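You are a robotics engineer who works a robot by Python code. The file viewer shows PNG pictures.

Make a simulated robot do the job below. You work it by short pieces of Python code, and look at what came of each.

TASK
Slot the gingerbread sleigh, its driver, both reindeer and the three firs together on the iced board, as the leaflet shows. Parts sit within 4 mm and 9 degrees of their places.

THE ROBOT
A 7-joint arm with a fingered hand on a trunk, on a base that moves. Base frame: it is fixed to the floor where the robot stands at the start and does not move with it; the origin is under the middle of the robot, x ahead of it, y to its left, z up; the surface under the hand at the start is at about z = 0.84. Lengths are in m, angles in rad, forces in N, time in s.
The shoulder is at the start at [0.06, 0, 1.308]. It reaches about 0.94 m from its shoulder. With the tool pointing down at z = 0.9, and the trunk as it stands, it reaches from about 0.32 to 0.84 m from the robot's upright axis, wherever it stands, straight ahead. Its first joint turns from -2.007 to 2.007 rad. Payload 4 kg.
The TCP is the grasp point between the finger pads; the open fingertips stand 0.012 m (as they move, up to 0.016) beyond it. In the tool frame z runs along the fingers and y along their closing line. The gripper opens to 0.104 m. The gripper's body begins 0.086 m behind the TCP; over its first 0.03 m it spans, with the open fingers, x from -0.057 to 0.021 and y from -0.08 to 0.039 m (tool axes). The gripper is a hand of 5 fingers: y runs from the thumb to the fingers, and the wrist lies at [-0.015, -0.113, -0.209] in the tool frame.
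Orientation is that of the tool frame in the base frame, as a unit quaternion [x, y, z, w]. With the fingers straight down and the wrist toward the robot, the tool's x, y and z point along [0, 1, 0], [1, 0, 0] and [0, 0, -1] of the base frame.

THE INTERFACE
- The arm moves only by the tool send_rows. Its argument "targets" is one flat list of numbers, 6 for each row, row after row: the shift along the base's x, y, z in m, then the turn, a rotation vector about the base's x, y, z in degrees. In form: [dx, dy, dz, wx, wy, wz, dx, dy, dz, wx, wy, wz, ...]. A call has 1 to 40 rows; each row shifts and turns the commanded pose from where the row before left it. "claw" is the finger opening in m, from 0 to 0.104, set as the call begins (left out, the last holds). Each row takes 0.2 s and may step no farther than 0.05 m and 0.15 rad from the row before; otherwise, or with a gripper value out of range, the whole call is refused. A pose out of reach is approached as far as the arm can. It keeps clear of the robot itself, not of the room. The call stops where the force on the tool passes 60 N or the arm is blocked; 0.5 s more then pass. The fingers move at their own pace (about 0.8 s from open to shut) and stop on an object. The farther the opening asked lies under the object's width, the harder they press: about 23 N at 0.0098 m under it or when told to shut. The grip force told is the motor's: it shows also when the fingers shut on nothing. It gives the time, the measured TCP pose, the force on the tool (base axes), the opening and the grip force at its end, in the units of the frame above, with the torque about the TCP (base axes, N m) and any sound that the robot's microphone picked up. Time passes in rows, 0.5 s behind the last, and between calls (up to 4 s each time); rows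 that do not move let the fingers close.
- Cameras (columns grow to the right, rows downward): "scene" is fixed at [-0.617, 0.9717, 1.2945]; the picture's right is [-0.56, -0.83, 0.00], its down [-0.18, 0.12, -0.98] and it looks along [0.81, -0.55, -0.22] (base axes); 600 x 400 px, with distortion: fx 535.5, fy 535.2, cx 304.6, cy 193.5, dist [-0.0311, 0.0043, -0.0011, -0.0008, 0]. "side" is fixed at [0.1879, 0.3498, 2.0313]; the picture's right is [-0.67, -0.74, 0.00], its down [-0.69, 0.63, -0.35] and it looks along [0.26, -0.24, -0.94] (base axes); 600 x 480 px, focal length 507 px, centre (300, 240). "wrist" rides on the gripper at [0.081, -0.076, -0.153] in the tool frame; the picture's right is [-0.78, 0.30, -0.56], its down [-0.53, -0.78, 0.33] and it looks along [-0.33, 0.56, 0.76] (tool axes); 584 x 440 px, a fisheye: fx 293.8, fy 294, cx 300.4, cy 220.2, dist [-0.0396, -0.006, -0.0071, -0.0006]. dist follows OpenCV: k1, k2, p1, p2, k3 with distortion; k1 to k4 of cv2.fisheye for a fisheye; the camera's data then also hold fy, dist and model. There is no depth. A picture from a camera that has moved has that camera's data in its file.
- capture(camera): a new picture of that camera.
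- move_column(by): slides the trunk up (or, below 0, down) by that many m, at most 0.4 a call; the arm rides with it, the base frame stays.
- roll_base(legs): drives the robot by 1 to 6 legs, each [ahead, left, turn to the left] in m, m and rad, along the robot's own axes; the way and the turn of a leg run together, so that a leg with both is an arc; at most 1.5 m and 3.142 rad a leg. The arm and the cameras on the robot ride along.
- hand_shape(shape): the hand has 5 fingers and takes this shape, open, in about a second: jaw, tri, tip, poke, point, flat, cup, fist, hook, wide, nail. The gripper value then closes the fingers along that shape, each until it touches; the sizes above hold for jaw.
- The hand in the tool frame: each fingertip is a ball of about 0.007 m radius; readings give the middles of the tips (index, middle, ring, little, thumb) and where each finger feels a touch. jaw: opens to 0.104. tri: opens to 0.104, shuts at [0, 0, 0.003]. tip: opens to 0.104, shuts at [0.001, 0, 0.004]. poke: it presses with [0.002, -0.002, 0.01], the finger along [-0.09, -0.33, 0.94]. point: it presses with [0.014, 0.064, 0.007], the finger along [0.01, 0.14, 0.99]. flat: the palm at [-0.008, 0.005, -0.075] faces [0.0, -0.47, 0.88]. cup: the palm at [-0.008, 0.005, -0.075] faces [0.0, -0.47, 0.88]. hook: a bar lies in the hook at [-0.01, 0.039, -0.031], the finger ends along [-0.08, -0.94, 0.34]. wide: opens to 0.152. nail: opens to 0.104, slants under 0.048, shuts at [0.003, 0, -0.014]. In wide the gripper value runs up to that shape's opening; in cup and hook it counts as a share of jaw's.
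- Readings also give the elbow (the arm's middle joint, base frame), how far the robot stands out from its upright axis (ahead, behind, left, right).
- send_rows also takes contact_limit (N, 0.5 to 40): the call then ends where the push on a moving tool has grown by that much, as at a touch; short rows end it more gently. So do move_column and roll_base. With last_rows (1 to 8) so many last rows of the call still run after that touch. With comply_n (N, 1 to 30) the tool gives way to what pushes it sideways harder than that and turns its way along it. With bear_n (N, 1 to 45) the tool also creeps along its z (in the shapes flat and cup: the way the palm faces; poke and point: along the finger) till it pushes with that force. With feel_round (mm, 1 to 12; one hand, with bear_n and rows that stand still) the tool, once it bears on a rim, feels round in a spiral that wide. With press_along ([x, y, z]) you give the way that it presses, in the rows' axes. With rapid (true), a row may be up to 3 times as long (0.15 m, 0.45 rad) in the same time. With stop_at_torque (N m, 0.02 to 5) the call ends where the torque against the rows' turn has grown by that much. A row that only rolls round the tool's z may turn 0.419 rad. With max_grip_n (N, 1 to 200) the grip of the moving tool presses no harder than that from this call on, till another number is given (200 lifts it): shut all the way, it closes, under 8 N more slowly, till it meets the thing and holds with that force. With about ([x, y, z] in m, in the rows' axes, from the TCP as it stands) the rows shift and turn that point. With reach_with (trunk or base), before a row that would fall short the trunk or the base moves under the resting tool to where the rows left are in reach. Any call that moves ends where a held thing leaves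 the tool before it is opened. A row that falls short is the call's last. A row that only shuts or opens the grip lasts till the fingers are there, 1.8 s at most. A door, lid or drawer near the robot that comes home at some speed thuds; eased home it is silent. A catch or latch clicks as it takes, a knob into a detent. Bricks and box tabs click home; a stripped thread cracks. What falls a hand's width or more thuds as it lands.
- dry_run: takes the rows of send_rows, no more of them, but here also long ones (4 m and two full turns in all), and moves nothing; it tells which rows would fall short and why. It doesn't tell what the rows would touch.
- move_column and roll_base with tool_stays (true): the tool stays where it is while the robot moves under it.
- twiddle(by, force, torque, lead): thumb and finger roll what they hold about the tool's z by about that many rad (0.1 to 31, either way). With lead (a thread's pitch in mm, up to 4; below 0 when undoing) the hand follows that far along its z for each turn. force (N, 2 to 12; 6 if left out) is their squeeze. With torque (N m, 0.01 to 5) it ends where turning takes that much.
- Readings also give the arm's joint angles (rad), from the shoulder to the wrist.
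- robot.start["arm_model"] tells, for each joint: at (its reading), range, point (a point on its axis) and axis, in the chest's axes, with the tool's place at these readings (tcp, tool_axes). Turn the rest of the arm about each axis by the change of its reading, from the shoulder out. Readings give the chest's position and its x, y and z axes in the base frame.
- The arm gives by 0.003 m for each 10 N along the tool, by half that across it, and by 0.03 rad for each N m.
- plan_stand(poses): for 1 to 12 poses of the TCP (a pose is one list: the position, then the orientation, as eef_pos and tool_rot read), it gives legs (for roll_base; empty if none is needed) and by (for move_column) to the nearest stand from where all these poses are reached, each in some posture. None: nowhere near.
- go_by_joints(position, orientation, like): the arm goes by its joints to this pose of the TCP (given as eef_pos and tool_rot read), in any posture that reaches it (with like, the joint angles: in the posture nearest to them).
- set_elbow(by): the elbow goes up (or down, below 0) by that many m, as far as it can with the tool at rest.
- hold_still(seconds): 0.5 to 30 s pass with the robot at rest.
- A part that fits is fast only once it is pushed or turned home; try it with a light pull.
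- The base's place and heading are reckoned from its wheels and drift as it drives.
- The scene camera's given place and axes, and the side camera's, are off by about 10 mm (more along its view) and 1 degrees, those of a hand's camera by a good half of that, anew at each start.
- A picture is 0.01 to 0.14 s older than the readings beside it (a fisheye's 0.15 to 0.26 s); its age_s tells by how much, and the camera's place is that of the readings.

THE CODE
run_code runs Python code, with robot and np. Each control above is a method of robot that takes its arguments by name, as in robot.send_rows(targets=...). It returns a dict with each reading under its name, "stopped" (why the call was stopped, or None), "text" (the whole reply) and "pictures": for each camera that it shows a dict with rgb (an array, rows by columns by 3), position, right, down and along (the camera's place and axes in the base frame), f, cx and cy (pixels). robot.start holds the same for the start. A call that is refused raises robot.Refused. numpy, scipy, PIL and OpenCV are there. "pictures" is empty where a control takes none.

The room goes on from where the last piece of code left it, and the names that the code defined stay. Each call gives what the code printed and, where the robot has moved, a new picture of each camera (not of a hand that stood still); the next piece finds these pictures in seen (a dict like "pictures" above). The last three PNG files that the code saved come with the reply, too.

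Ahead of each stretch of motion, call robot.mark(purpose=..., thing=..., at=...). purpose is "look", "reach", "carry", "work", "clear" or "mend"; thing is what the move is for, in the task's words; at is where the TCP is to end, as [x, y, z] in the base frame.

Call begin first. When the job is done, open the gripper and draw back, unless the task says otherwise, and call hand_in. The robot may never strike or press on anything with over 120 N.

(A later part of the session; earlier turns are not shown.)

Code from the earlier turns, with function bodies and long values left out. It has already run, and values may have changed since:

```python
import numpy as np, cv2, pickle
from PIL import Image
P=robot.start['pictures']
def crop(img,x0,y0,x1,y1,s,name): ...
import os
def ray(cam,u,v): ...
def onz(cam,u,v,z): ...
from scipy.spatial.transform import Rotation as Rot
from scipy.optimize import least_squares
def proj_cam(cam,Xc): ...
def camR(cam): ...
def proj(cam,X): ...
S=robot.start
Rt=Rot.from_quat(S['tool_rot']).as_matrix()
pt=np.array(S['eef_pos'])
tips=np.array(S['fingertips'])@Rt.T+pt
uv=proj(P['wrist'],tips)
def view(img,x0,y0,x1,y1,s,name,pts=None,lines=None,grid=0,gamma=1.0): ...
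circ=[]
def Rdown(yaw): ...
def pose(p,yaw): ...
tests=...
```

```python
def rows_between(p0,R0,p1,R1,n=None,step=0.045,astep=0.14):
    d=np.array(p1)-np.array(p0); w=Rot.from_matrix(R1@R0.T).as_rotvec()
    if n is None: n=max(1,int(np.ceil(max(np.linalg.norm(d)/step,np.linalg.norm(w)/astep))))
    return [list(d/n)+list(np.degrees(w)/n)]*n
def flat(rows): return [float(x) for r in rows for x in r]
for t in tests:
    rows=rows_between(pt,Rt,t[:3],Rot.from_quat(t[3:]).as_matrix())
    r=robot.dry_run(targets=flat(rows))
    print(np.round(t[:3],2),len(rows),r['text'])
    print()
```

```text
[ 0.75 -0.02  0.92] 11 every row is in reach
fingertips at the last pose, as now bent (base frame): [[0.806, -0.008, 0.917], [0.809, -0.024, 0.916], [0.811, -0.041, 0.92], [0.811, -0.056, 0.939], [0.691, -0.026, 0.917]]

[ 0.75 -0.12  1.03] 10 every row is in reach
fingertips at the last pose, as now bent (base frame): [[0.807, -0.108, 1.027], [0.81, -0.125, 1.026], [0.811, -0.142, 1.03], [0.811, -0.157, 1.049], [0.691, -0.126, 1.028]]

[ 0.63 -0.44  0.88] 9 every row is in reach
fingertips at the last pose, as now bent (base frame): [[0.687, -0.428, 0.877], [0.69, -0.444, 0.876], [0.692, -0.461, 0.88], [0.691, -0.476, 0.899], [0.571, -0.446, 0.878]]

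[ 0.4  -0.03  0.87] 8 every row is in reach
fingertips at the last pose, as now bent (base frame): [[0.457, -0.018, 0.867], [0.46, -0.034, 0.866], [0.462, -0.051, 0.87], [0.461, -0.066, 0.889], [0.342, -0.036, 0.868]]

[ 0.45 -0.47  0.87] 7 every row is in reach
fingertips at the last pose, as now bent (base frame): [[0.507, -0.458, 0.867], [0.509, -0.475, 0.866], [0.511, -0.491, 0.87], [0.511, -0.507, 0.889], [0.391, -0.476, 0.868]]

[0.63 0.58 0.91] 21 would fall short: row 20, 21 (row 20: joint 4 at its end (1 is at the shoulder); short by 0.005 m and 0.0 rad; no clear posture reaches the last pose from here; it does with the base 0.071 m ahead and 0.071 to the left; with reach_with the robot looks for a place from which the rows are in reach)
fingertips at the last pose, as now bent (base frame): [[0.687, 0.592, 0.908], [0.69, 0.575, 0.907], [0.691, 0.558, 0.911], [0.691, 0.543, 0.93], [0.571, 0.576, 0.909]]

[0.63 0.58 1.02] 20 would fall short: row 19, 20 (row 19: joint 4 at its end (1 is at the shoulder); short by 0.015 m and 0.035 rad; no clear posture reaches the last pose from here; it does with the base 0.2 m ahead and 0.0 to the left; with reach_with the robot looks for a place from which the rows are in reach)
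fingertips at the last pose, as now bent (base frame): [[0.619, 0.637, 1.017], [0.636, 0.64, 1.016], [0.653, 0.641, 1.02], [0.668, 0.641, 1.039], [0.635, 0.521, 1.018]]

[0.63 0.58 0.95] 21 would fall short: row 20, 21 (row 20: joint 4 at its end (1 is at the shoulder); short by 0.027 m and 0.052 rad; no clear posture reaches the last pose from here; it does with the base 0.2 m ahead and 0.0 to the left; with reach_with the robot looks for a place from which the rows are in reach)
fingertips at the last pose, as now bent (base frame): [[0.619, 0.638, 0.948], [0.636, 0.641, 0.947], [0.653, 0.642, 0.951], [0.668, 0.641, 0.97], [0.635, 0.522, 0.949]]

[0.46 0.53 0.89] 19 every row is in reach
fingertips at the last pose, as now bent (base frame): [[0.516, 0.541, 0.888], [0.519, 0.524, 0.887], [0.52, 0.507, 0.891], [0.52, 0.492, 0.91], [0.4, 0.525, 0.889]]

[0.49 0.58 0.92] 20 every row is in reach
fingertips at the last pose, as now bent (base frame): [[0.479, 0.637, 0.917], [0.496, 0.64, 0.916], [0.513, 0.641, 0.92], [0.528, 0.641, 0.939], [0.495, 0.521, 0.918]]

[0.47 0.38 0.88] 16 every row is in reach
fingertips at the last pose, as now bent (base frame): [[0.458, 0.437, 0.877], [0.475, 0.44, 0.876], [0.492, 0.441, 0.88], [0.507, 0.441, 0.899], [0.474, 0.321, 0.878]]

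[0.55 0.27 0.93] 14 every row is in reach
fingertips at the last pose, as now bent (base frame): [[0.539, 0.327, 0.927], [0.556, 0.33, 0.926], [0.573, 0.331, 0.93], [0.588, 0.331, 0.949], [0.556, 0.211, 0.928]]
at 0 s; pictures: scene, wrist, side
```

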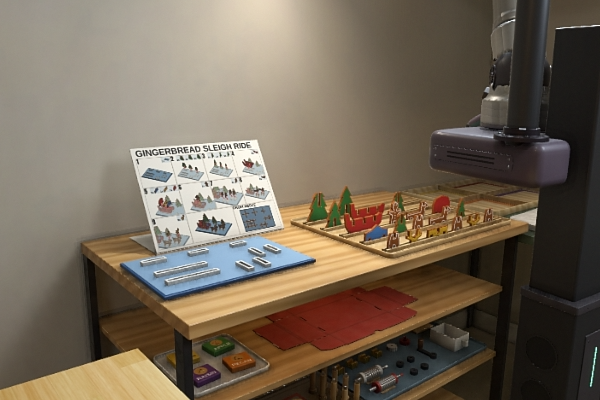

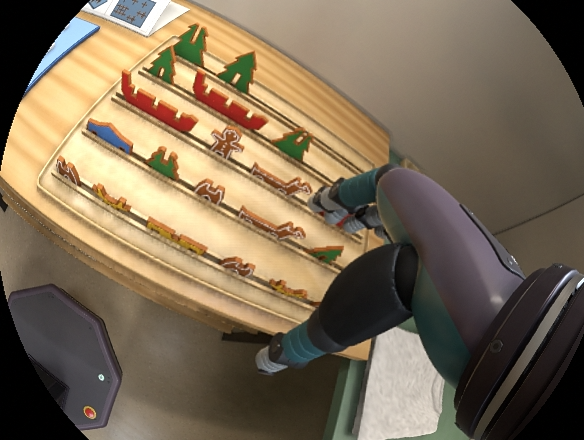

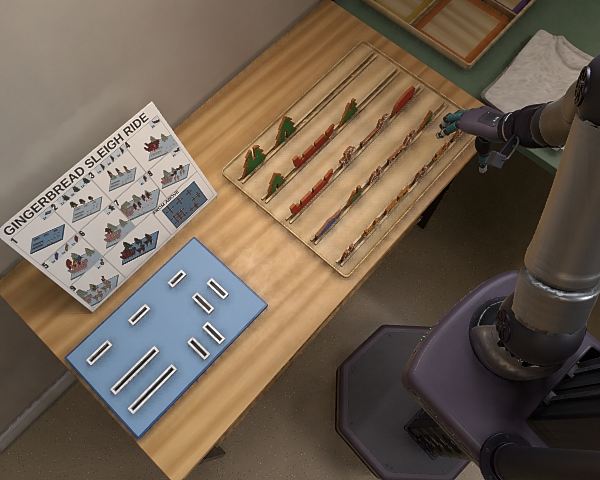

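```python
AM=S['arm_model']; q0=np.array(AM['at']); qr=np.array(AM['range']); ap=np.array(AM['point']); aa=np.array(AM['axis']); aa/=np.linalg.norm(aa,axis=1)[:,None]
tcp0=np.array(AM['tcp']); TA=np.array(AM['tool_axes']).T
def fk(q,allp=False):
    R=np.eye(3); t=np.zeros(3); pts=[]
    for i in range(7):
        pts.append(R@ap[i]+t)
        Ri=Rot.from_rotvec(aa[i]*(q[i]-q0[i])).as_matrix()
        t=R@(ap[i]-Ri@ap[i])+t; R=R@Ri
    if allp: return R@tcp0+t,R@TA,np.array(pts)
    return R@tcp0+t,R@TA
def ik(p,R,qi,w=0.003):
    def f(q):
        a,b=fk(q); return np.r_[a-p,0.3*Rot.from_matrix(b@R.T).as_rotvec(),w*(q-qi)]
    r=least_squares(f,np.clip(qi,qr[:,0]+1e-3,qr[:,1]-1e-3),bounds=(qr[:,0],qr[:,1]))
    return r.x,np.linalg.norm(r.fun[:6])
tests2=[([0.75,-0.02,0.92],6),([0.76,-0.12,1.05],6),([0.63,-0.44,0.88],6),([0.40,-0.03,0.87],6),([0.40,-0.03,0.97],6),([0.45,-0.47,0.87],6),([0.55,-0.44,0.88],6),
 ([0.63,0.58,0.91],5),([0.63,0.58,1.03],95),([0.63,0.58,0.95],95),([0.46,0.53,0.89],5),([0.49,0.58,0.92],95),([0.47,0.38,0.88],95),([0.55,0.27,0.93],95)]
for by,dz in [(0,0),(0.08,-0.1),(0.1,-0.1),(0.12,-0.1),(0.1,-0.18)]:
    ch=np.array([0.002,by,1.309+dz]); print('left',by,'dz',dz)
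    for p,yaw in tests2:
        q=q0.copy()
        for s in np.linspace(0.25,1,4):
            pp=pt+(np.array(p)-pt)*s
            q,e=ik(pp-ch,Rdown(yaw*s),q)
        print('  ',p,yaw,q.round(2),round(e,4))
# floor plan of base and table
for n,p,z in [('oct1',(336,370),0.2),('oct2',(383,326),0.2),('oct3',(335,425),0.2),('oct4',(432,327),0.2),('tab1',(180,479),0.84),('tab2',(360,280),0.84),('tab3',(470,150),0.84)]:
    print(n,onz(P['side'],*p,z).round(3))
```

```text
left 0 dz 0
   [0.75, -0.02, 0.92] 6 [ 0.32  1.41  0.47  1.04 -1.08  0.2   0.53] 0.0002
   [0.76, -0.12, 1.05] 6 [ 0.03  1.18 -0.45  1.04 -1.98 -0.57  2.06] 0.0001
   [0.63, -0.44, 0.88] 6 [ 0.72  1.74 -0.45  0.34 -1.9  -0.85  1.73] 0.0002
   [0.4, -0.03, 0.87] 6 [ 0.09  1.27 -0.12  2.16 -0.29 -0.96  0.05] 0.0
   [0.4, -0.03, 0.97] 6 [ 0.04  0.92 -0.2   2.35 -0.4  -0.81  0.17] 0.0
   [0.45, -0.47, 0.87] 6 [ 0.9   1.48 -0.32  1.   -1.74 -0.85  1.06] 0.0
   [0.55, -0.44, 0.88] 6 [ 0.75  1.53 -0.34  0.83 -1.78 -0.79  1.31] 0.0001
   [0.63, 0.58, 0.91] 5 [-0.89  1.83 -0.56  0.03 -0.02  0.82  1.08] 0.0372
   [0.63, 0.58, 1.03] 95 [-0.68  1.66 -0.35  0.03 -2.19 -1.04  1.97] 0.0477
   [0.63, 0.58, 0.95] 95 [-0.68  1.76 -0.44  0.03 -2.07 -0.94  1.9 ] 0.0578
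   [0.46, 0.53, 0.89] 5 [-1.43  1.59 -0.82  0.98  0.42  0.47  1.05] 0.0001
   [0.49, 0.58, 0.92] 95 [-0.9   1.6  -0.37  0.52 -1.96 -0.81  1.71] 0.0003
   [0.47, 0.38, 0.88] 95 [-0.61  1.33 -0.08  1.31 -1.76 -0.64  0.87] 0.0001
   [0.55, 0.27, 0.93] 95 [-0.34  1.24 -0.06  1.27 -2.06 -0.8   0.95] 0.0001
left 0.08 dz -0.1
   [0.75, -0.02, 0.92] 6 [ 0.02  1.19 -0.39  1.1  -1.93 -0.48  1.98] 0.0001
   [0.76, -0.12, 1.05] 6 [ 0.16  1.1  -0.5   0.89 -2.12 -0.8   2.17] 0.0001
   [0.63, -0.44, 0.88] 6 [ 0.86  1.73 -0.5   0.03 -2.03 -1.04  1.94] 0.0191
   [0.4, -0.03, 0.87] 6 [ 0.27  0.92 -0.27  2.27 -0.72 -0.8   0.24] 0.0001
   [0.4, -0.03, 0.97] 6 [ 0.28  0.52 -0.28  2.36 -1.06 -0.56  0.53] 0.0001
   [0.45, -0.47, 0.87] 6 [ 0.98  1.43 -0.4   0.73 -1.93 -1.05  1.36] 0.0001
   [0.55, -0.44, 0.88] 6 [ 0.86  1.51 -0.43  0.53 -1.96 -1.02  1.6 ] 0.0001
   [0.63, 0.58, 0.91] 5 [-0.84  1.39 -0.12  0.63 -0.5   0.69  1.08] 0.0002
   [0.63, 0.58, 1.03] 95 [-0.58  1.51 -0.15  0.03 -2.41 -1.29  1.98] 0.0081
   [0.63, 0.58, 0.95] 95 [-0.58  1.63 -0.2   0.03 -2.34 -1.19  1.92] 0.009
   [0.46, 0.53, 0.89] 5 [-1.38  1.18 -0.62  1.45 -0.03  0.28  1.14] 0.0001
   [0.49, 0.58, 0.92] 95 [-0.74  1.17 -0.07  1.07 -2.19 -0.72  1.53] 0.0001
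   [0.47, 0.38, 0.88] 95 [-0.35  1.02  0.08  1.6  -2.04 -0.62  0.91] 0.0001
   [0.55, 0.27, 0.93] 95 [-0.15  0.98  0.01  1.45 -2.27 -0.89  1.  ] 0.0
left 0.1 dz -0.1
   [0.75, -0.02, 0.92] 6 [ 0.05  1.2  -0.39  1.07 -1.93 -0.5   1.97] 0.0001
   [0.76, -0.12, 1.05] 6 [ 0.2   1.12 -0.51  0.84 -2.12 -0.83  2.17] 0.0001
   [0.63, -0.44, 0.88] 6 [ 0.88  1.73 -0.5   0.03 -2.03 -1.03  1.92] 0.0314
   [0.4, -0.03, 0.87] 6 [ 0.33  0.92 -0.28  2.24 -0.8  -0.79  0.26] 0.0001
   [0.4, -0.03, 0.97] 6 [ 0.35  0.54 -0.28  2.32 -1.14 -0.57  0.57] 0.0001
   [0.45, -0.47, 0.87] 6 [ 1.02  1.5  -0.42  0.57 -1.95 -1.1   1.43] 0.0001
   [0.55, -0.44, 0.88] 6 [ 0.91  1.61 -0.46  0.31 -1.98 -1.08  1.71] 0.0002
   [0.63, 0.58, 0.91] 5 [-0.83  1.34 -0.13  0.75 -0.52  0.62  1.1 ] 0.0001
   [0.63, 0.58, 1.03] 95 [-0.56  1.46 -0.14  0.14 -2.41 -1.28  1.93] 0.001
   [0.63, 0.58, 0.95] 95 [-0.57  1.59 -0.19  0.11 -2.33 -1.2   1.87] 0.0013
   [0.46, 0.53, 0.89] 5 [-1.38  1.15 -0.62  1.52 -0.01  0.23  1.11] 0.0001
   [0.49, 0.58, 0.92] 95 [-0.71  1.14 -0.05  1.14 -2.18 -0.7   1.47] 0.0001
   [0.47, 0.38, 0.88] 95 [-0.3   1.01  0.09  1.63 -2.04 -0.63  0.87] 0.0001
   [0.55, 0.27, 0.93] 95 [-0.11  0.98 -0.    1.46 -2.27 -0.91  0.97] 0.0
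left 0.12 dz -0.1
   [0.75, -0.02, 0.92] 6 [ 0.09  1.22 -0.39  1.04 -1.94 -0.53  1.96] 0.0001
   [0.76, -0.12, 1.05] 6 [ 0.24  1.15 -0.51  0.78 -2.11 -0.86  2.16] 0.0001
   [0.63, -0.44, 0.88] 6 [ 0.9   1.73 -0.5   0.03 -2.02 -1.01  1.91] 0.0439
   [0.4, -0.03, 0.87] 6 [ 0.39  0.92 -0.27  2.2  -0.87 -0.77  0.28] 0.0001
   [0.4, -0.03, 0.97] 6 [ 0.41  0.55 -0.28  2.29 -1.23 -0.58  0.61] 0.0001
   [0.45, -0.47, 0.87] 6 [ 1.07  1.6  -0.45  0.35 -1.97 -1.15  1.54] 0.0002
   [0.55, -0.44, 0.88] 6 [ 0.99  1.73 -0.49  0.03 -2.01 -1.13  1.83] 0.007
   [0.63, 0.58, 0.91] 5 [-0.82  1.29 -0.14  0.85 -0.54  0.56  1.12] 0.0001
   [0.63, 0.58, 1.03] 95 [-0.55  1.35 -0.11  0.36 -2.41 -1.21  1.83] 0.0003
   [0.63, 0.58, 0.95] 95 [-0.56  1.47 -0.15  0.34 -2.33 -1.13  1.76] 0.0004
   [0.46, 0.53, 0.89] 5 [-1.37  1.13 -0.63  1.58  0.01  0.18  1.08] 0.0001
   [0.49, 0.58, 0.92] 95 [-0.67  1.11 -0.03  1.2  -2.17 -0.69  1.42] 0.0001
   [0.47, 0.38, 0.88] 95 [-0.26  1.    0.09  1.65 -2.05 -0.64  0.84] 0.0
   [0.55, 0.27, 0.93] 95 [-0.08  0.97 -0.01  1.47 -2.28 -0.93  0.94] 0.0
left 0.1 dz -0.18
   [0.75, -0.02, 0.92] 6 [ 0.03  1.06 -0.44  1.1  -2.08 -0.59  2.12] 0.0
   [0.76, -0.12, 1.05] 6 [ 0.21  1.04 -0.53  0.75 -2.21 -0.96  2.29] 0.0001
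   [0.63, -0.44, 0.88] 6 [ 0.88  1.62 -0.5   0.03 -2.05 -1.13  1.99] 0.0241
   [0.4, -0.03, 0.87] 6 [ 0.3   0.62 -0.33  2.31 -1.06 -0.64  0.5 ] 0.0001
   [0.4, -0.03, 0.97] 6 [ 0.35  0.24 -0.27  2.31 -1.7  -0.47  1.13] 0.0001
   [0.45, -0.47, 0.87] 6 [ 0.99  1.34 -0.44  0.67 -1.98 -1.16  1.47] 0.0001
   [0.55, -0.44, 0.88] 6 [ 0.89  1.43 -0.46  0.45 -2.01 -1.14  1.72] 0.0001
   [0.63, 0.58, 0.91] 5 [-1.27  1.48 -1.35  1.14 -1.57 -0.72  3.  ] 0.0636
   [0.63, 0.58, 1.03] 95 [-0.55  1.4  -0.02  0.03 -2.54 -1.4   2.03] 0.0059
   [0.63, 0.58, 0.95] 95 [-0.56  1.46 -0.07  0.14 -2.48 -1.27  1.93] 0.001
   [0.46, 0.53, 0.89] 5 [-0.76  0.87  0.28  1.56 -1.31  0.68  1.87] 0.0001
   [0.49, 0.58, 0.92] 95 [-0.64  0.99  0.08  1.17 -2.42 -0.74  1.67] 0.0001
   [0.47, 0.38, 0.88] 95 [-0.27  0.82  0.13  1.68 -2.22 -0.68  1.09] 0.0
   [0.55, 0.27, 0.93] 95 [-0.1   0.81  0.02  1.48 -2.36 -1.    1.11] 0.0
oct1 [0.251 0.122 0.2  ]
oct2 [ 0.25  -0.111  0.2  ]
oct3 [0.121 0.25  0.2  ]
oct4 [ 0.128 -0.24   0.2  ]
tab1 [0.287 0.605 0.84 ]
tab2 [0.345 0.011 0.84 ]
tab3 [ 0.406 -0.462  0.84 ]
at 0 s; pictures: none, as the robot has not moved
```

```python
def uz(x0,y0,s): return lambda u,v:((u+0.5)/s-0.5+x0,(v+0.5)/s-0.5+y0)
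sc=uz(280,165,6); sd=uz(210,30,5); wr=uz(20,0,3); sc2=uz(120,130,6); sd2=uz(55,225,5); sd3=uz(0,90,5)
obs={
'Lapex':dict(scene=sc(397,125),side=sd(372,433),wrist=wr(700,156)),
'Mapex':dict(scene=sc(327,215),side=sd(325,715),wrist=wr(453,140)),
'Sapex':dict(scene=sc(1088,198),side=sd(1102,403),wrist=wr(968,742)),
'blue':dict(scene=sc(580,357),side=sd(597,945),wrist=wr(270,372)),
'trayFL':dict(scene=sc(675,542),side=sd(680,1233),wrist=wr(55,545)),
'trayBL':dict(scene=sc(68,330),side=sd(63,708),wrist=wr(465,108)),
'r1':dict(scene=sc(615,508),side=sd(633,1160)),
'r3':dict(scene=sc(358,418),side=sd(380,948),wrist=wr(292,280)),
'r4':dict(scene=sc(243,381),side=sd(260,846),wrist=wr(370,203)),
'r5':dict(scene=sc(142,347),side=sd(141,747)),
'sl1':dict(scene=sc(398,290),side=sd(415,877),wrist=wr(320,214)),
'sl2':dict(scene=sc(432,232),side=sd(425,637),wrist=wr(543,211)),
'sl1f':dict(scene=sc(608,283),side=sd(607,697),wrist=wr(530,355)),
'man':dict(scene=sc(692,220),side=sd(706,586),wrist=wr(640,383)),
'bBR':dict(scene=sc2(835,635),side=sd2(697,62),wrist=wr(238,78)),
'bFR':dict(scene=sc2(1175,775),side=sd2(1063,400)),
'bFL':dict(scene=sc2(272,1003),side=sd2(418,1060)),
'bBL':dict(scene=sc2(5,803),side=sd2(52,663)),
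'lTR':dict(scene=sc2(825,58),side=sd3(760,57)),
'lBR':dict(scene=sc2(985,592),side=sd3(1087,522),wrist=wr(385,108)),
'lBL':dict(scene=sc2(220,748),side=sd3(462,1108)),
'leg1':dict(scene=sc(680,405),side=sd(697,1088),wrist=wr(138,483)),
}
names=list(obs); cams=['scene','side','wrist']
def adj(cam,d):
    c=dict(cam); R=Rot.from_rotvec(d[3:]).as_matrix()@camR(cam); c['position']=cam['position']+d[:3]; c['right'],c['down'],c['along']=R.T; return c
def tri(rays):
    A=np.zeros((3,3)); b=np.zeros(3)
    for o,d in rays:
        M=np.eye(3)-np.outer(d,d); A+=M; b+=M@o
    return np.linalg.solve(A,b)
X0=np.array([tri([ray(P[c],*uv) for c,uv in obs[n].items()]) for n in names])
sig={'scene':[0.01]*3+[0.015]*3,'side':[0.01]*3+[0.015]*3,'wrist':[0.004]*3+[0.007]*3}
def f(x):
    r=[]; X=x[18:].reshape(-1,3)
    for i,c in enumerate(cams):
        cc=adj(P[c],x[6*i:6*i+6]); r+=list(x[6*i:6*i+6]/sig[c])
        for n,Xi in zip(names,X):
            if c in obs[n]: r+=list((proj(cc,Xi)[0]-obs[n][c])/0.5)
    return np.array(r)
sol=least_squares(f,np.r_[np.zeros(18),X0.ravel()],loss='soft_l1')
print(sol.x[:18].reshape(3,6).round(4), np.sqrt(np.mean(sol.fun**2)))
for n,Xi in zip(names,sol.x[18:].reshape(-1,3)): print(n,Xi.round(4))
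C0={c:adj(P[c],sol.x[6*i:6*i+6]) for i,c in enumerate(cams)}
```

```text
[[ 0.0091 -0.0014  0.     -0.016   0.0013  0.0044]
 [-0.001   0.0088  0.0058 -0.0013 -0.0034 -0.0092]
 [-0.0009 -0.0008 -0.0008  0.0045  0.0004  0.005 ]] 0.8098468359650215
Lapex [ 0.7643 -0.1162  0.9506]
Mapex [0.6682 0.0026 0.9325]
Sapex [ 0.5367 -0.4232  0.9201]
blue [ 0.4995 -0.0221  0.8957]
trayFL [0.3752 0.0357 0.8486]
trayBL [0.801  0.0746 0.8521]
r1 [0.417  0.0279 0.8511]
r3 [0.5869 0.0421 0.8474]
r4 [0.6705 0.0507 0.8495]
r5 [0.7548 0.059  0.8518]
sl1 [0.5808 0.024  0.9161]
sl2 [ 0.6745 -0.0693  0.9168]
sl1f [ 0.5956 -0.1224  0.8983]
man [ 0.5956 -0.1814  0.9289]
bBR [0.705  0.2459 0.8511]
bFR [0.4508 0.2236 0.8496]
bFL [0.4216 0.6264 0.8464]
bBL [0.6748 0.6493 0.8473]
lTR [0.9093 0.1385 1.1043]
lBR [0.7641 0.125  0.8415]
lBL [0.7266 0.543  0.838 ]
leg1 [ 0.4144 -0.0074  0.8944]
at 0 s; pictures: none, as the robot has not moved
```

```python
def rectify(cam,O,eu,ev,u0,u1,v0,v1,res=0.0004,img=None):
    us=np.arange(u0,u1,res); vs=np.arange(v1,v0,-res)
    U,V=np.meshgrid(us,vs); X=np.array(O)+U[...,None]*np.array(eu)+V[...,None]*np.array(ev)
    uv=proj(cam,X.reshape(-1,3)).reshape(U.shape+(2,)).astype(np.float32)
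    return cv2.remap(cam['rgb'] if img is None else img,uv[...,0],uv[...,1],cv2.INTER_CUBIC)
def ticks(a,u0,u1,v0,v1,res,step=0.01,lab=2,full=False):
    a=np.ascontiguousarray(a)
    for k in range(int(np.ceil(u0/step)),int(np.floor(u1/step))+1):
        x=int(round((k*step-u0)/res)); cv2.line(a,(x,0),(x,a.shape[0] if full else 6),(0,0,255),1)
        if k%lab==0: cv2.putText(a,str(int(round(k*step*1000))),(x+1,16),0,0.35,(0,0,255),1)
    for k in range(int(np.ceil(v0/step)),int(np.floor(v1/step))+1):
        y=int(round((v1-k*step)/res)); cv2.line(a,(0,y),(a.shape[1] if full else 6,y),(0,0,255),1)
        if k%lab==0: cv2.putText(a,str(int(round(k*step*1000))),(8,y+3),0,0.35,(0,0,255),1)
    return a
ang=np.radians(5.26); ex=np.array([np.cos(ang),np.sin(ang),0]); ey=np.array([-np.sin(ang),np.cos(ang),0]); ez=np.array([0,0,1.])
O=np.array([0.417,0.028,0.0])
for cn,nm in (('wrist','a.png'),('scene','b.png')):
    ims=[]
    for k in range(4,-1,-1):
        top=0.96 if k==4 else 0.94 if k>0 else 0.91
        a=rectify(C0[cn],O+ex*(0.085*k-0.009),-ey,ez,-0.01,0.53,0.835,top,0.0004)
        ims.append(ticks(a,-0.01,0.53,0.835,top,0.0004))
    Image.fromarray(np.vstack(ims)).save(nm)
```

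```text
at 0 s; pictures: a.png, b.png
```

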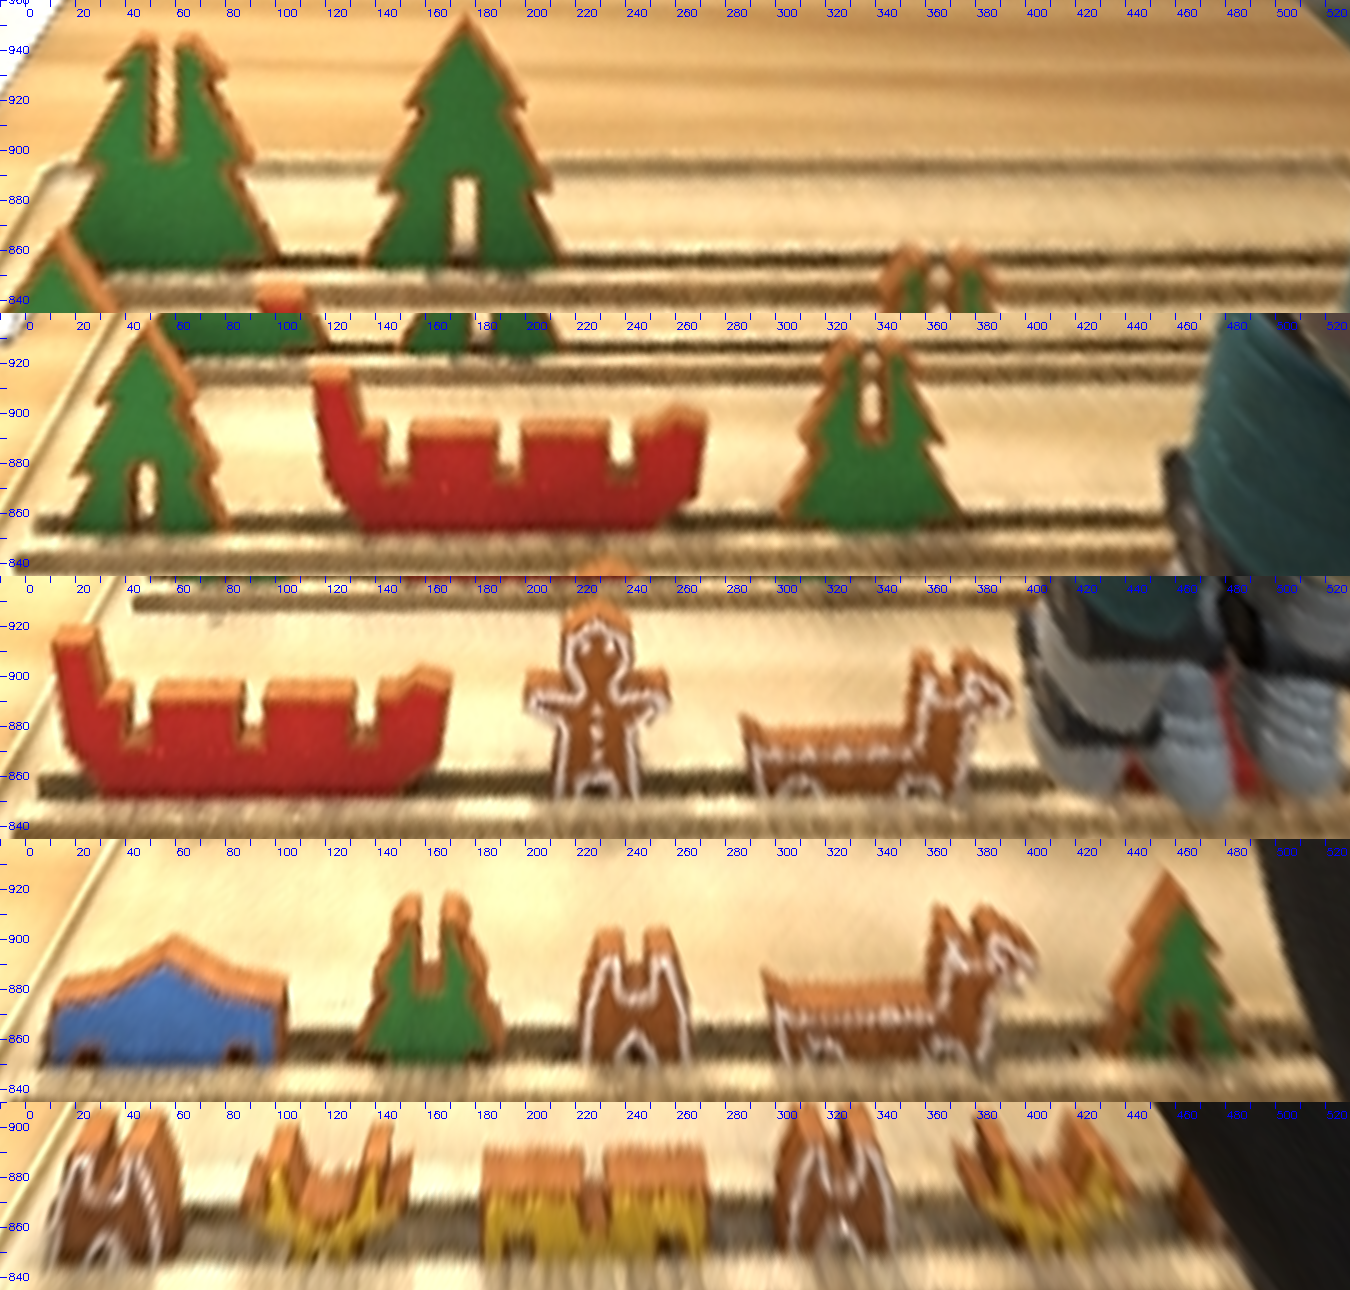

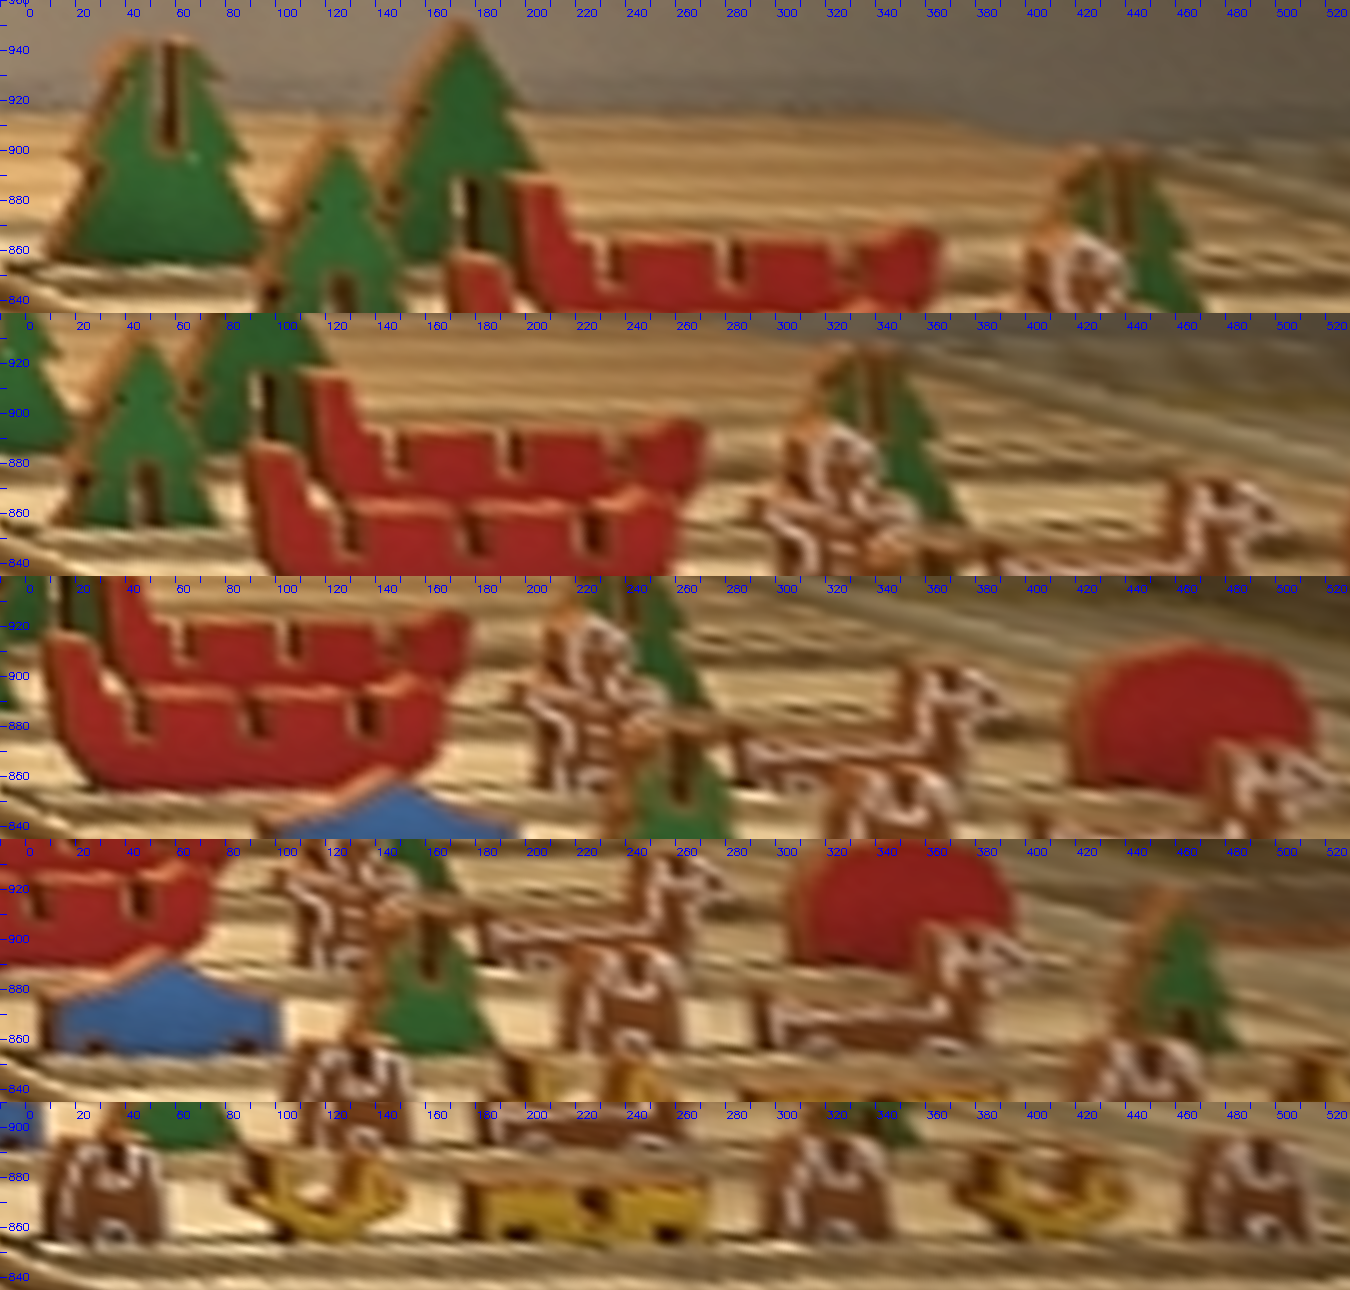

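```python
def Rtool(yaw,roll=0.):
    # roll>0: wrist leans toward tool +x
    return Rdown(yaw)@Rot.from_euler('y',-roll,degrees=True).as_matrix()
print(Rtool(0,15).round(3))
socks={'L':sd2(221,638),'M':sd2(421,448),'S':sd2(611,268),'far':sd2(400,727),'near':sd2(487,819),'d1a':sd2(718,616),'d1b':sd2(794,540),'d2a':sd2(740,391),'d2b':sd2(813,318)}
for k,v in socks.items(): print(k,onz(C0['side'],*v,0.86).round(4))
def path_ik(p,yaw,roll,ch):
    q=q0.copy()
    for s in np.linspace(0.2,1,5):
        pp=pt+(np.array(p)-pt)*s
        q,e=ik(pp-ch,Rtool(yaw*s,roll*s),q)
    return q,e
T3=[([0.624,-0.422,0.90],5,0),([0.624,-0.422,0.90],5,15),([0.624,-0.422,0.96],5,15),([0.539,-0.426,0.89],5,0),([0.457,-0.465,0.87],5,0),([0.63,0.585,0.90],5,0),([0.63,0.585,1.04],95,0),([0.63,0.585,1.04],95,15),([0.63,0.585,0.93],95,0),([0.63,0.585,0.93],95,15),([0.65,0.445,0.92],95,0),([0.49,0.58,0.92],95,0)]
for bx,by,dz in [(0.0,0.07,-0.12),(0.025,0.06,-0.12),(0.025,0.08,-0.12),(0.025,0.07,-0.2)]:
    ch=np.array([0.002+bx,by,1.309+dz]); print('stand',bx,by,dz)
    for p,yaw,roll in T3:
        q,e=path_ik(p,yaw,roll,ch); print('  ',p,yaw,roll,q.round(2),round(e,4))
```

```text
[[ 0.     1.     0.   ]
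 [ 0.966  0.    -0.259]
 [-0.259  0.    -0.966]]
L [0.6266 0.5827 0.86  ]
M [0.6362 0.4628 0.86  ]
S [0.6456 0.343  0.86  ]
far [0.5386 0.5458 0.86  ]
near [0.4796 0.5409 0.86  ]
d1a [0.4802 0.4088 0.86  ]
d1b [0.4837 0.361  0.86  ]
d2a [0.5559 0.3352 0.86  ]
d2b [0.5602 0.287  0.86  ]
stand 0.0 0.07 -0.12
   [0.624, -0.422, 0.9] 5 0 [ 0.78  1.54 -0.47  0.32 -2.02 -1.03  1.87] 0.0002
   [0.624, -0.422, 0.9] 5 15 [ 0.64  1.35 -0.43  0.77 -1.92 -0.69  1.5 ] 0.0
   [0.624, -0.422, 0.96] 5 15 [ 0.63  1.24 -0.46  0.81 -1.98 -0.75  1.57] 0.0
   [0.539, -0.426, 0.89] 5 0 [ 0.8   1.34 -0.4   0.81 -1.94 -0.96  1.51] 0.0
   [0.457, -0.465, 0.87] 5 0 [ 0.94  1.35 -0.39  0.85 -1.92 -1.02  1.35] 0.0
   [0.63, 0.585, 0.9] 5 0 [-0.83  1.42 -0.03  0.54 -0.58  0.77  1.08] 0.0002
   [0.63, 0.585, 1.04] 95 0 [-0.6   1.47 -0.08  0.03 -2.48 -1.3   2.02] 0.016
   [0.63, 0.585, 1.04] 95 15 [-0.65  1.21 -0.07  0.56 -2.52 -0.9   1.77] 0.0002
   [0.63, 0.585, 0.93] 95 0 [-0.6   1.63 -0.16  0.03 -2.37 -1.17  1.93] 0.0156
   [0.63, 0.585, 0.93] 95 15 [-0.68  1.37 -0.17  0.56 -2.31 -0.78  1.61] 0.0002
   [0.65, 0.445, 0.92] 95 0 [-0.43  1.37 -0.08  0.58 -2.35 -1.1   1.56] 0.0002
   [0.49, 0.58, 0.92] 95 0 [-0.74  1.15 -0.05  1.05 -2.26 -0.73  1.6 ] 0.0001
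stand 0.025 0.06 -0.12
   [0.624, -0.422, 0.9] 5 0 [ 0.75  1.41 -0.43  0.61 -1.98 -0.97  1.7 ] 0.0001
   [0.624, -0.422, 0.9] 5 15 [ 0.65  1.27 -0.39  0.94 -1.87 -0.65  1.36] 0.0
   [0.624, -0.422, 0.96] 5 15 [ 0.63  1.16 -0.43  0.97 -1.94 -0.71  1.45] 0.0
   [0.539, -0.426, 0.89] 5 0 [ 0.81  1.27 -0.38  0.96 -1.91 -0.94  1.4 ] 0.0
   [0.457, -0.465, 0.87] 5 0 [ 0.95  1.3  -0.38  0.98 -1.9  -1.    1.25] 0.0
   [0.63, 0.585, 0.9] 5 0 [-0.91  1.38 -0.17  0.63 -0.45  0.73  1.11] 0.0002
   [0.63, 0.585, 1.04] 95 0 [-0.63  1.47 -0.06  0.03 -2.52 -1.3   2.05] 0.0045
   [0.63, 0.585, 1.04] 95 15 [-0.68  1.14 -0.04  0.69 -2.54 -0.82  1.77] 0.0001
   [0.63, 0.585, 0.93] 95 0 [-0.63  1.63 -0.17  0.03 -2.38 -1.18  1.96] 0.0039
   [0.63, 0.585, 0.93] 95 15 [-0.73  1.31 -0.17  0.69 -2.27 -0.72  1.57] 0.0001
   [0.65, 0.445, 0.92] 95 0 [-0.45  1.29 -0.05  0.75 -2.34 -1.01  1.52] 0.0001
   [0.49, 0.58, 0.92] 95 0 [-0.79  1.12 -0.06  1.11 -2.22 -0.69  1.59] 0.0001
stand 0.025 0.08 -0.12
   [0.624, -0.422, 0.9] 5 0 [ 0.79  1.49 -0.45  0.44 -2.   -1.03  1.77] 0.0001
   [0.624, -0.422, 0.9] 5 15 [ 0.68  1.32 -0.41  0.84 -1.9  -0.69  1.41] 0.0
   [0.624, -0.422, 0.96] 5 15 [ 0.66  1.21 -0.45  0.88 -1.96 -0.75  1.49] 0.0
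   [0.539, -0.426, 0.89] 5 0 [ 0.84  1.32 -0.39  0.85 -1.93 -0.98  1.45] 0.0
   [0.457, -0.465, 0.87] 5 0 [ 0.98  1.35 -0.4   0.86 -1.92 -1.04  1.31] 0.0
   [0.63, 0.585, 0.9] 5 0 [-0.91  1.32 -0.19  0.76 -0.46  0.66  1.12] 0.0001
   [0.63, 0.585, 1.04] 95 0 [-0.61  1.35 -0.04  0.27 -2.51 -1.23  1.96] 0.0004
   [0.63, 0.585, 1.04] 95 15 [-0.66  1.09 -0.03  0.78 -2.51 -0.8   1.71] 0.0001
   [0.63, 0.585, 0.93] 95 0 [-0.62  1.5  -0.13  0.29 -2.37 -1.1   1.85] 0.0004
   [0.63, 0.585, 0.93] 95 15 [-0.7   1.26 -0.15  0.79 -2.25 -0.69  1.5 ] 0.0001
   [0.65, 0.445, 0.92] 95 0 [-0.43  1.26 -0.05  0.81 -2.34 -1.01  1.47] 0.0001
   [0.49, 0.58, 0.92] 95 0 [-0.75  1.08 -0.03  1.18 -2.2  -0.67  1.53] 0.0001
stand 0.025 0.07 -0.2
   [0.624, -0.422, 0.9] 5 0 [ 0.76  1.31 -0.45  0.58 -2.04 -1.07  1.8 ] 0.0001
   [0.624, -0.422, 0.9] 5 15 [ 0.64  1.15 -0.43  0.93 -1.99 -0.75  1.5 ] 0.0
   [0.624, -0.422, 0.96] 5 15 [ 0.63  1.07 -0.47  0.91 -2.06 -0.83  1.6 ] 0.0
   [0.539, -0.426, 0.89] 5 0 [ 0.81  1.15 -0.41  0.95 -1.99 -1.03  1.52] 0.0
   [0.457, -0.465, 0.87] 5 0 [ 0.95  1.17 -0.42  0.98 -1.97 -1.09  1.36] 0.0
   [0.63, 0.585, 0.9] 5 0 [-1.33  1.45 -1.34  1.16 -1.57 -0.7   3.  ] 0.0782
   [0.63, 0.585, 1.04] 95 0 [-0.61  1.36  0.11  0.03 -2.7  -1.4   2.11] 0.0088
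   [0.63, 0.585, 1.04] 95 15 [-0.6   1.05  0.19  0.64 -2.83 -0.93  1.92] 0.0001
   [0.63, 0.585, 0.93] 95 0 [-0.61  1.44  0.03  0.18 -2.58 -1.22  1.98] 0.0007
   [0.63, 0.585, 0.93] 95 15 [-0.63  1.15  0.07  0.75 -2.62 -0.75  1.74] 0.0001
   [0.65, 0.445, 0.92] 95 0 [-0.4   1.14  0.06  0.8  -2.5  -1.07  1.62] 0.0001
   [0.49, 0.58, 0.92] 95 0 [-0.66  0.96  0.15  1.16 -2.54 -0.71  1.81] 0.0001
at 0 s; pictures: none, as the robot has not moved
```

```python
shots=[]; LOG=[]
last=dict(S)
def rec(r):
    global last
    if 'eef_pos' in r: last=r; LOG.append({k:v for k,v in r.items() if k not in('pictures',)})
    return r
def shot(tag,cam='wrist'):
    r=robot.capture(camera=cam); c=dict(r['pictures'][cam]); c['tag']=tag; c['cam']=cam
    c['read']={k:v for k,v in last.items() if k not in('pictures','text','arm_model')}
    shots.append(c); return len(shots)-1
i=shot('start'); print(robot.capture(camera='wrist')['text'])
robot.mark(purpose='reach',thing='big fir, lower half',at=[0.75,0.004,0.89])
r=rec(robot.hand_shape(shape='tri')); print(r['text'])
shot('start_tri')
r=rec(robot.roll_base(legs=[[0.02,0.09,0.0]])); print(r['text'])
shot('after_roll')
r=rec(robot.move_column(by=-0.10,tool_stays=True)); print(r['text'])
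shot('after_col')
for s in shots: print(s['tag'],s['position'],s['right'],s['along'],s['age_s'])
```

```text
taken
clock: 0.9
eef_pos: [0.3701, -0.2763, 1.0982]
tool_rot: [0.707, 0.707, -0.001, -0.001]
ft_force: [0.2, 0.6, 0.2]
ft_torque: [0.04, 0.02, -0.01]
finger_gap: 0.1022
grip_force: 0.0
shape: tri
fingertips: [[0.0082, 0.0579, 0.0028], [-0.009, 0.0591, 0.0044], [-0.0251, -0.008, -0.0506], [-0.0365, -0.01, -0.0545], [-0.0003, -0.0578, 0.0019]]
joint angles: [0.695, 0.552, -0.326, 2.091, -1.667, -0.679, 0.909]
elbow: [0.2016, -0.1169, 1.6067]
trunk travel left (down, up): [-0.888, 0.102]
robot x, y, heading: [-0.0, 0.0022, -0.005]
stands out: [0.447, 0.276, 0.276, 0.351]
chest position: [0.0019, -0.0002, 1.309]
chest axes: [[1.0, 0.0, -0.0009], [0.0, 1.0, 0.0003], [0.0009, -0.0003, 1.0]]
clock: 2.5
eef_pos: [0.3905, -0.1865, 1.0969]
tool_rot: [0.707, 0.707, -0.001, -0.001]
ft_force: [-0.5, 0.5, 0.0]
ft_torque: [-0.01, 0.03, 0.0]
finger_gap: 0.1022
grip_force: 0.0
shape: tri
fingertips: [[0.0082, 0.0579, 0.0028], [-0.009, 0.0591, 0.0044], [-0.0248, -0.0058, -0.0548], [-0.0359, -0.0089, -0.0623], [0.0, -0.0592, 0.0018]]
joint angles: [0.696, 0.552, -0.326, 2.091, -1.667, -0.679, 0.908]
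elbow: [0.2203, -0.0263, 1.6054]
trunk travel left (down, up): [-0.888, 0.102]
robot x, y, heading: [0.0198, 0.0906, 0.006]
stands out: [0.447, 0.276, 0.276, 0.351]
chest position: [0.0205, 0.0911, 1.3081]
chest axes: [[1.0, 0.0001, -0.001], [-0.0001, 1.0, 0.0], [0.001, 0.0, 1.0]]
clock: 4.4
eef_pos: [0.3898, -0.1848, 1.0983]
tool_rot: [0.707, 0.707, 0.0, -0.001]
ft_force: [-0.3, -1.3, 0.4]
ft_torque: [0.03, -0.02, -0.01]
finger_gap: 0.1022
grip_force: 0.1
shape: tri
fingertips: [[0.0082, 0.0579, 0.0028], [-0.009, 0.0591, 0.0044], [-0.0248, -0.0058, -0.0548], [-0.0359, -0.0089, -0.0623], [0.0, -0.0592, 0.0018]]
joint angles: [0.592, 0.3, -0.438, 2.047, -2.051, -0.754, 1.342]
elbow: [0.1639, 0.0314, 1.5447]
trunk travel left (down, up): [-0.788, 0.202]
robot x, y, heading: [0.0199, 0.0908, 0.006]
stands out: [0.447, 0.276, 0.276, 0.345]
chest position: [0.02, 0.0907, 1.2107]
chest axes: [[1.0, 0.0001, -0.0007], [-0.0001, 1.0, 0.0001], [0.0007, -0.0001, 1.0]]
start [ 0.2941 -0.1966  1.2508] [ 0.2976 -0.7754  0.5571] [ 0.5542 -0.3348 -0.7621] 0.252
start_tri [ 0.2945 -0.1959  1.2511] [ 0.2958 -0.7769  0.5558] [ 0.5548 -0.334  -0.762 ] 0.25
after_roll [ 0.3135 -0.1056  1.2507] [ 0.2961 -0.7769  0.5556] [ 0.5543 -0.3341 -0.7623] 0.24
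after_col [ 0.3141 -0.1054  1.2535] [ 0.2969 -0.7761  0.5563] [ 0.5545 -0.3342 -0.7622] 0.25
at 4 s; pictures: scene, wrist, side
```

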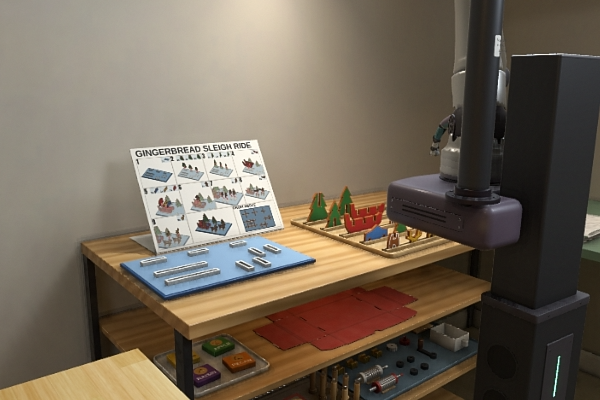

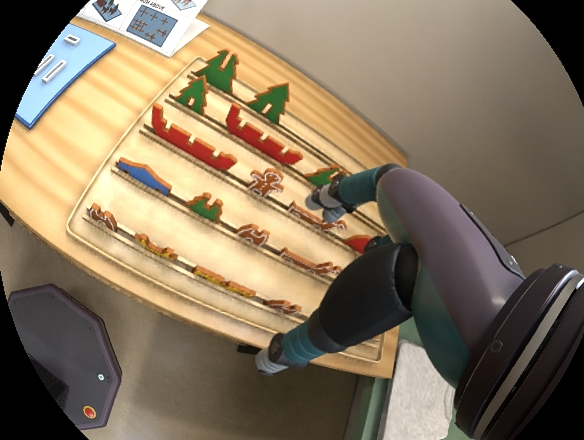

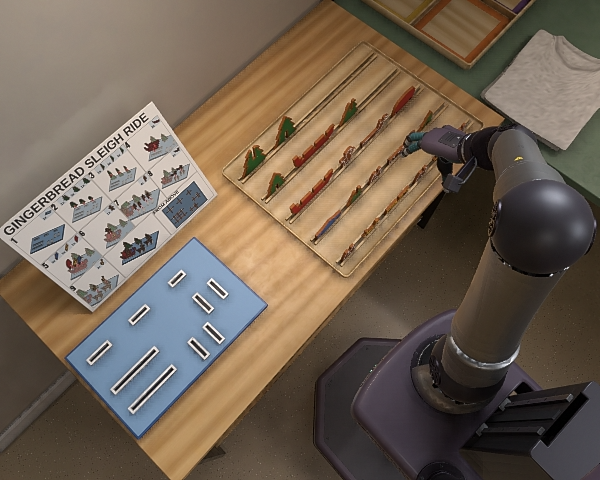

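```python
from scipy.spatial.transform import Slerp
cmd={'p':np.array([0.3900,-0.1852,1.0985]),'R':Rdown(0)}
def curR(r=None): return Rot.from_quat((r or last)['tool_rot']).as_matrix()
def plan_rows(way,step=0.04,astep=0.12,p0=None,R0=None,ease=True,rad=0.03):
    """way: list of (p,R); rounded corners, eased ends"""
    ps=[np.array(cmd['p'] if p0 is None else p0,float)]+[np.array(w[0],float) for w in way]
    Rs=[cmd['R'] if R0 is None else R0]
    for w in way: Rs.append(Rs[-1] if w[1] is None else w[1])
    L=[0]
    for i in range(1,len(ps)):
        L.append(L[-1]+max(np.linalg.norm(ps[i]-ps[i-1])/step,Rot.from_matrix(Rs[i]@Rs[i-1].T).magnitude()/astep,1e-6))
    L=np.array(L); sl=Slerp(L,Rot.from_matrix(np.array(Rs))); ps=np.array(ps)
    def pos(s):
        for i in range(1,len(ps)-1):
            d0=np.linalg.norm(ps[i]-ps[i-1]); d1=np.linalg.norm(ps[i+1]-ps[i])
            if min(d0,d1)<1e-6: continue
            r=min(rad,0.45*d0,0.45*d1); a=L[i]-(L[i]-L[i-1])*r/d0; b=L[i]+(L[i+1]-L[i])*r/d1
            if a<s<b:
                t=(s-a)/(b-a); A=ps[i]+(ps[i-1]-ps[i])*r/d0; B=ps[i]+(ps[i+1]-ps[i])*r/d1
                return (1-t)**2*A+2*t*(1-t)*ps[i]+t*t*B
        return np.array([np.interp(s,L,ps[:,k]) for k in range(3)])
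    n=int(np.ceil(L[-1]-1e-6))
    if ease and n>=2: n+=1; w=np.ones(n); w[0]=w[-1]=0.5
    else: n=max(n,1); w=np.ones(n)
    ss=np.clip(np.cumsum(w)/w.sum()*L[-1],0,L[-1])
    rows=[]; pp,RR=ps[0],Rs[0]
    for s in ss:
        p=pos(s); R=sl(s).as_matrix()
        rows.append(list(p-pp)+list(np.degrees(Rot.from_matrix(R@RR.T).as_rotvec()))); pp,RR=p,R
    return rows,pp,RR
def brief(r):
    e=np.degrees(Rot.from_matrix(curR(r)@cmd['R'].T).as_rotvec())
    print('t',r['clock'],'pos',r['eef_pos'],'err',((np.array(r['eef_pos'])-cmd['p'])*1000).round(1),'rot err',e.round(2),'F',r['ft_force'],'T',r['ft_torque'],'gap',r['finger_gap'],'grip',r['grip_force'],'| stopped:',r['stopped'])
    extra=[l for l in r['text'].split('\n') if l.split(':')[0] not in ('clock','eef_pos','tool_rot','ft_force','ft_torque','finger_gap','grip_force','shape','fingertips','joint angles','elbow','trunk travel left (down, up)','robot x, y, heading','stands out','chest position','chest axes')]
    if extra: print('    ',extra)
def go(way,claw=None,step=0.04,astep=0.12,ease=True,rad=0.03,tail=0,**kw):
    rows,p,R=plan_rows(way,step,astep,ease=ease,rad=rad)
    rows=rows+[[0]*6]*tail
    if claw is not None: kw['claw']=claw
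    r=rec(robot.send_rows(targets=flat(rows),**kw))
    if r['stopped']: cmd['p']=np.array(r['eef_pos']); cmd['R']=R
    else: cmd['p'],cmd['R']=p,R
    brief(r); return r
YR=5.26
rows,_,_=plan_rows([([0.745,-0.003,0.99],Rtool(YR))]); print(robot.dry_run(targets=flat(rows))['text'])
a=cmd['p'].copy(); b=np.array([0.745,-0.003,0.995])
for k,s in enumerate([1/3,2/3,1]):
    go([(a+(b-a)*s,Rtool(YR*s))],claw=0.05)
    shot('in%d'%k); print(last['joint angles'],last['fingertips'],shots[-1]['position'])
Image.fromarray(np.hstack([shots[-3]['rgb'],shots[-2]['rgb']])).save('a.png')
```

```text
every row is in reach
fingertips at the last pose, as now bent (base frame): [[0.802, 0.011, 0.986], [0.804, -0.006, 0.985], [0.74, -0.028, 1.044], [0.739, -0.039, 1.051], [0.685, -0.008, 0.987]]
t 6.7 pos [0.5067, -0.1235, 1.0633] err [-1.6  1.  -0.7] rot err [ 0.    0.   -0.21] F [0.3, -0.7, -0.4] T [0.02, -0.01, 0.0] gap 0.0495 grip 0.1 | stopped: None
     ["joints allow a turn about the tool's z of: [1.047, -5.411]"]
[0.382, 0.457, -0.309, 1.944, -1.908, -0.539, 1.457] [[0.0085, 0.0317, 0.0043], [-0.0086, 0.0312, 0.0037], [-0.0248, -0.0058, -0.0548], [-0.0358, -0.0086, -0.0631], [-0.0008, -0.0331, 0.0035]] [ 0.4282 -0.0444  1.2169]
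t 8.3 pos [0.624, -0.0614, 1.0278] err [-2.7  2.3 -1.7] rot err [ 0.25 -0.07 -0.02] F [-0.1, 0.4, 0.4] T [-0.01, 0.01, 0.03] gap 0.0495 grip 0.0 | stopped: None
     ["joints allow a turn about the tool's z of: [0.873, -2.443]"]
[0.199, 0.681, -0.251, 1.684, -1.937, -0.431, 1.695] [[0.0085, 0.0317, 0.0043], [-0.0086, 0.0312, 0.0037], [-0.0248, -0.0058, -0.0548], [-0.0358, -0.0086, -0.0631], [-0.0008, -0.0331, 0.0035]] [0.5423 0.0125 1.1816]
t 9.9 pos [0.7437, -0.0007, 0.9928] err [-1.3  2.3 -2.2] rot err [ 0.    0.   -0.15] F [-0.2, 0.0, 0.8] T [-0.06, 0.03, 0.02] gap 0.0495 grip 0.0 | stopped: None
     ["joints allow a turn about the tool's z of: [0.524, -1.222]"]
[-0.005, 0.972, -0.367, 1.276, -2.066, -0.478, 2.07] [[0.0085, 0.0317, 0.0043], [-0.0086, 0.0312, 0.0037], [-0.0248, -0.0058, -0.0548], [-0.0358, -0.0086, -0.0631], [-0.0008, -0.0331, 0.0035]] [0.6598 0.0715 1.1472]
at 10 s; pictures: scene, wrist, side, a.png
```

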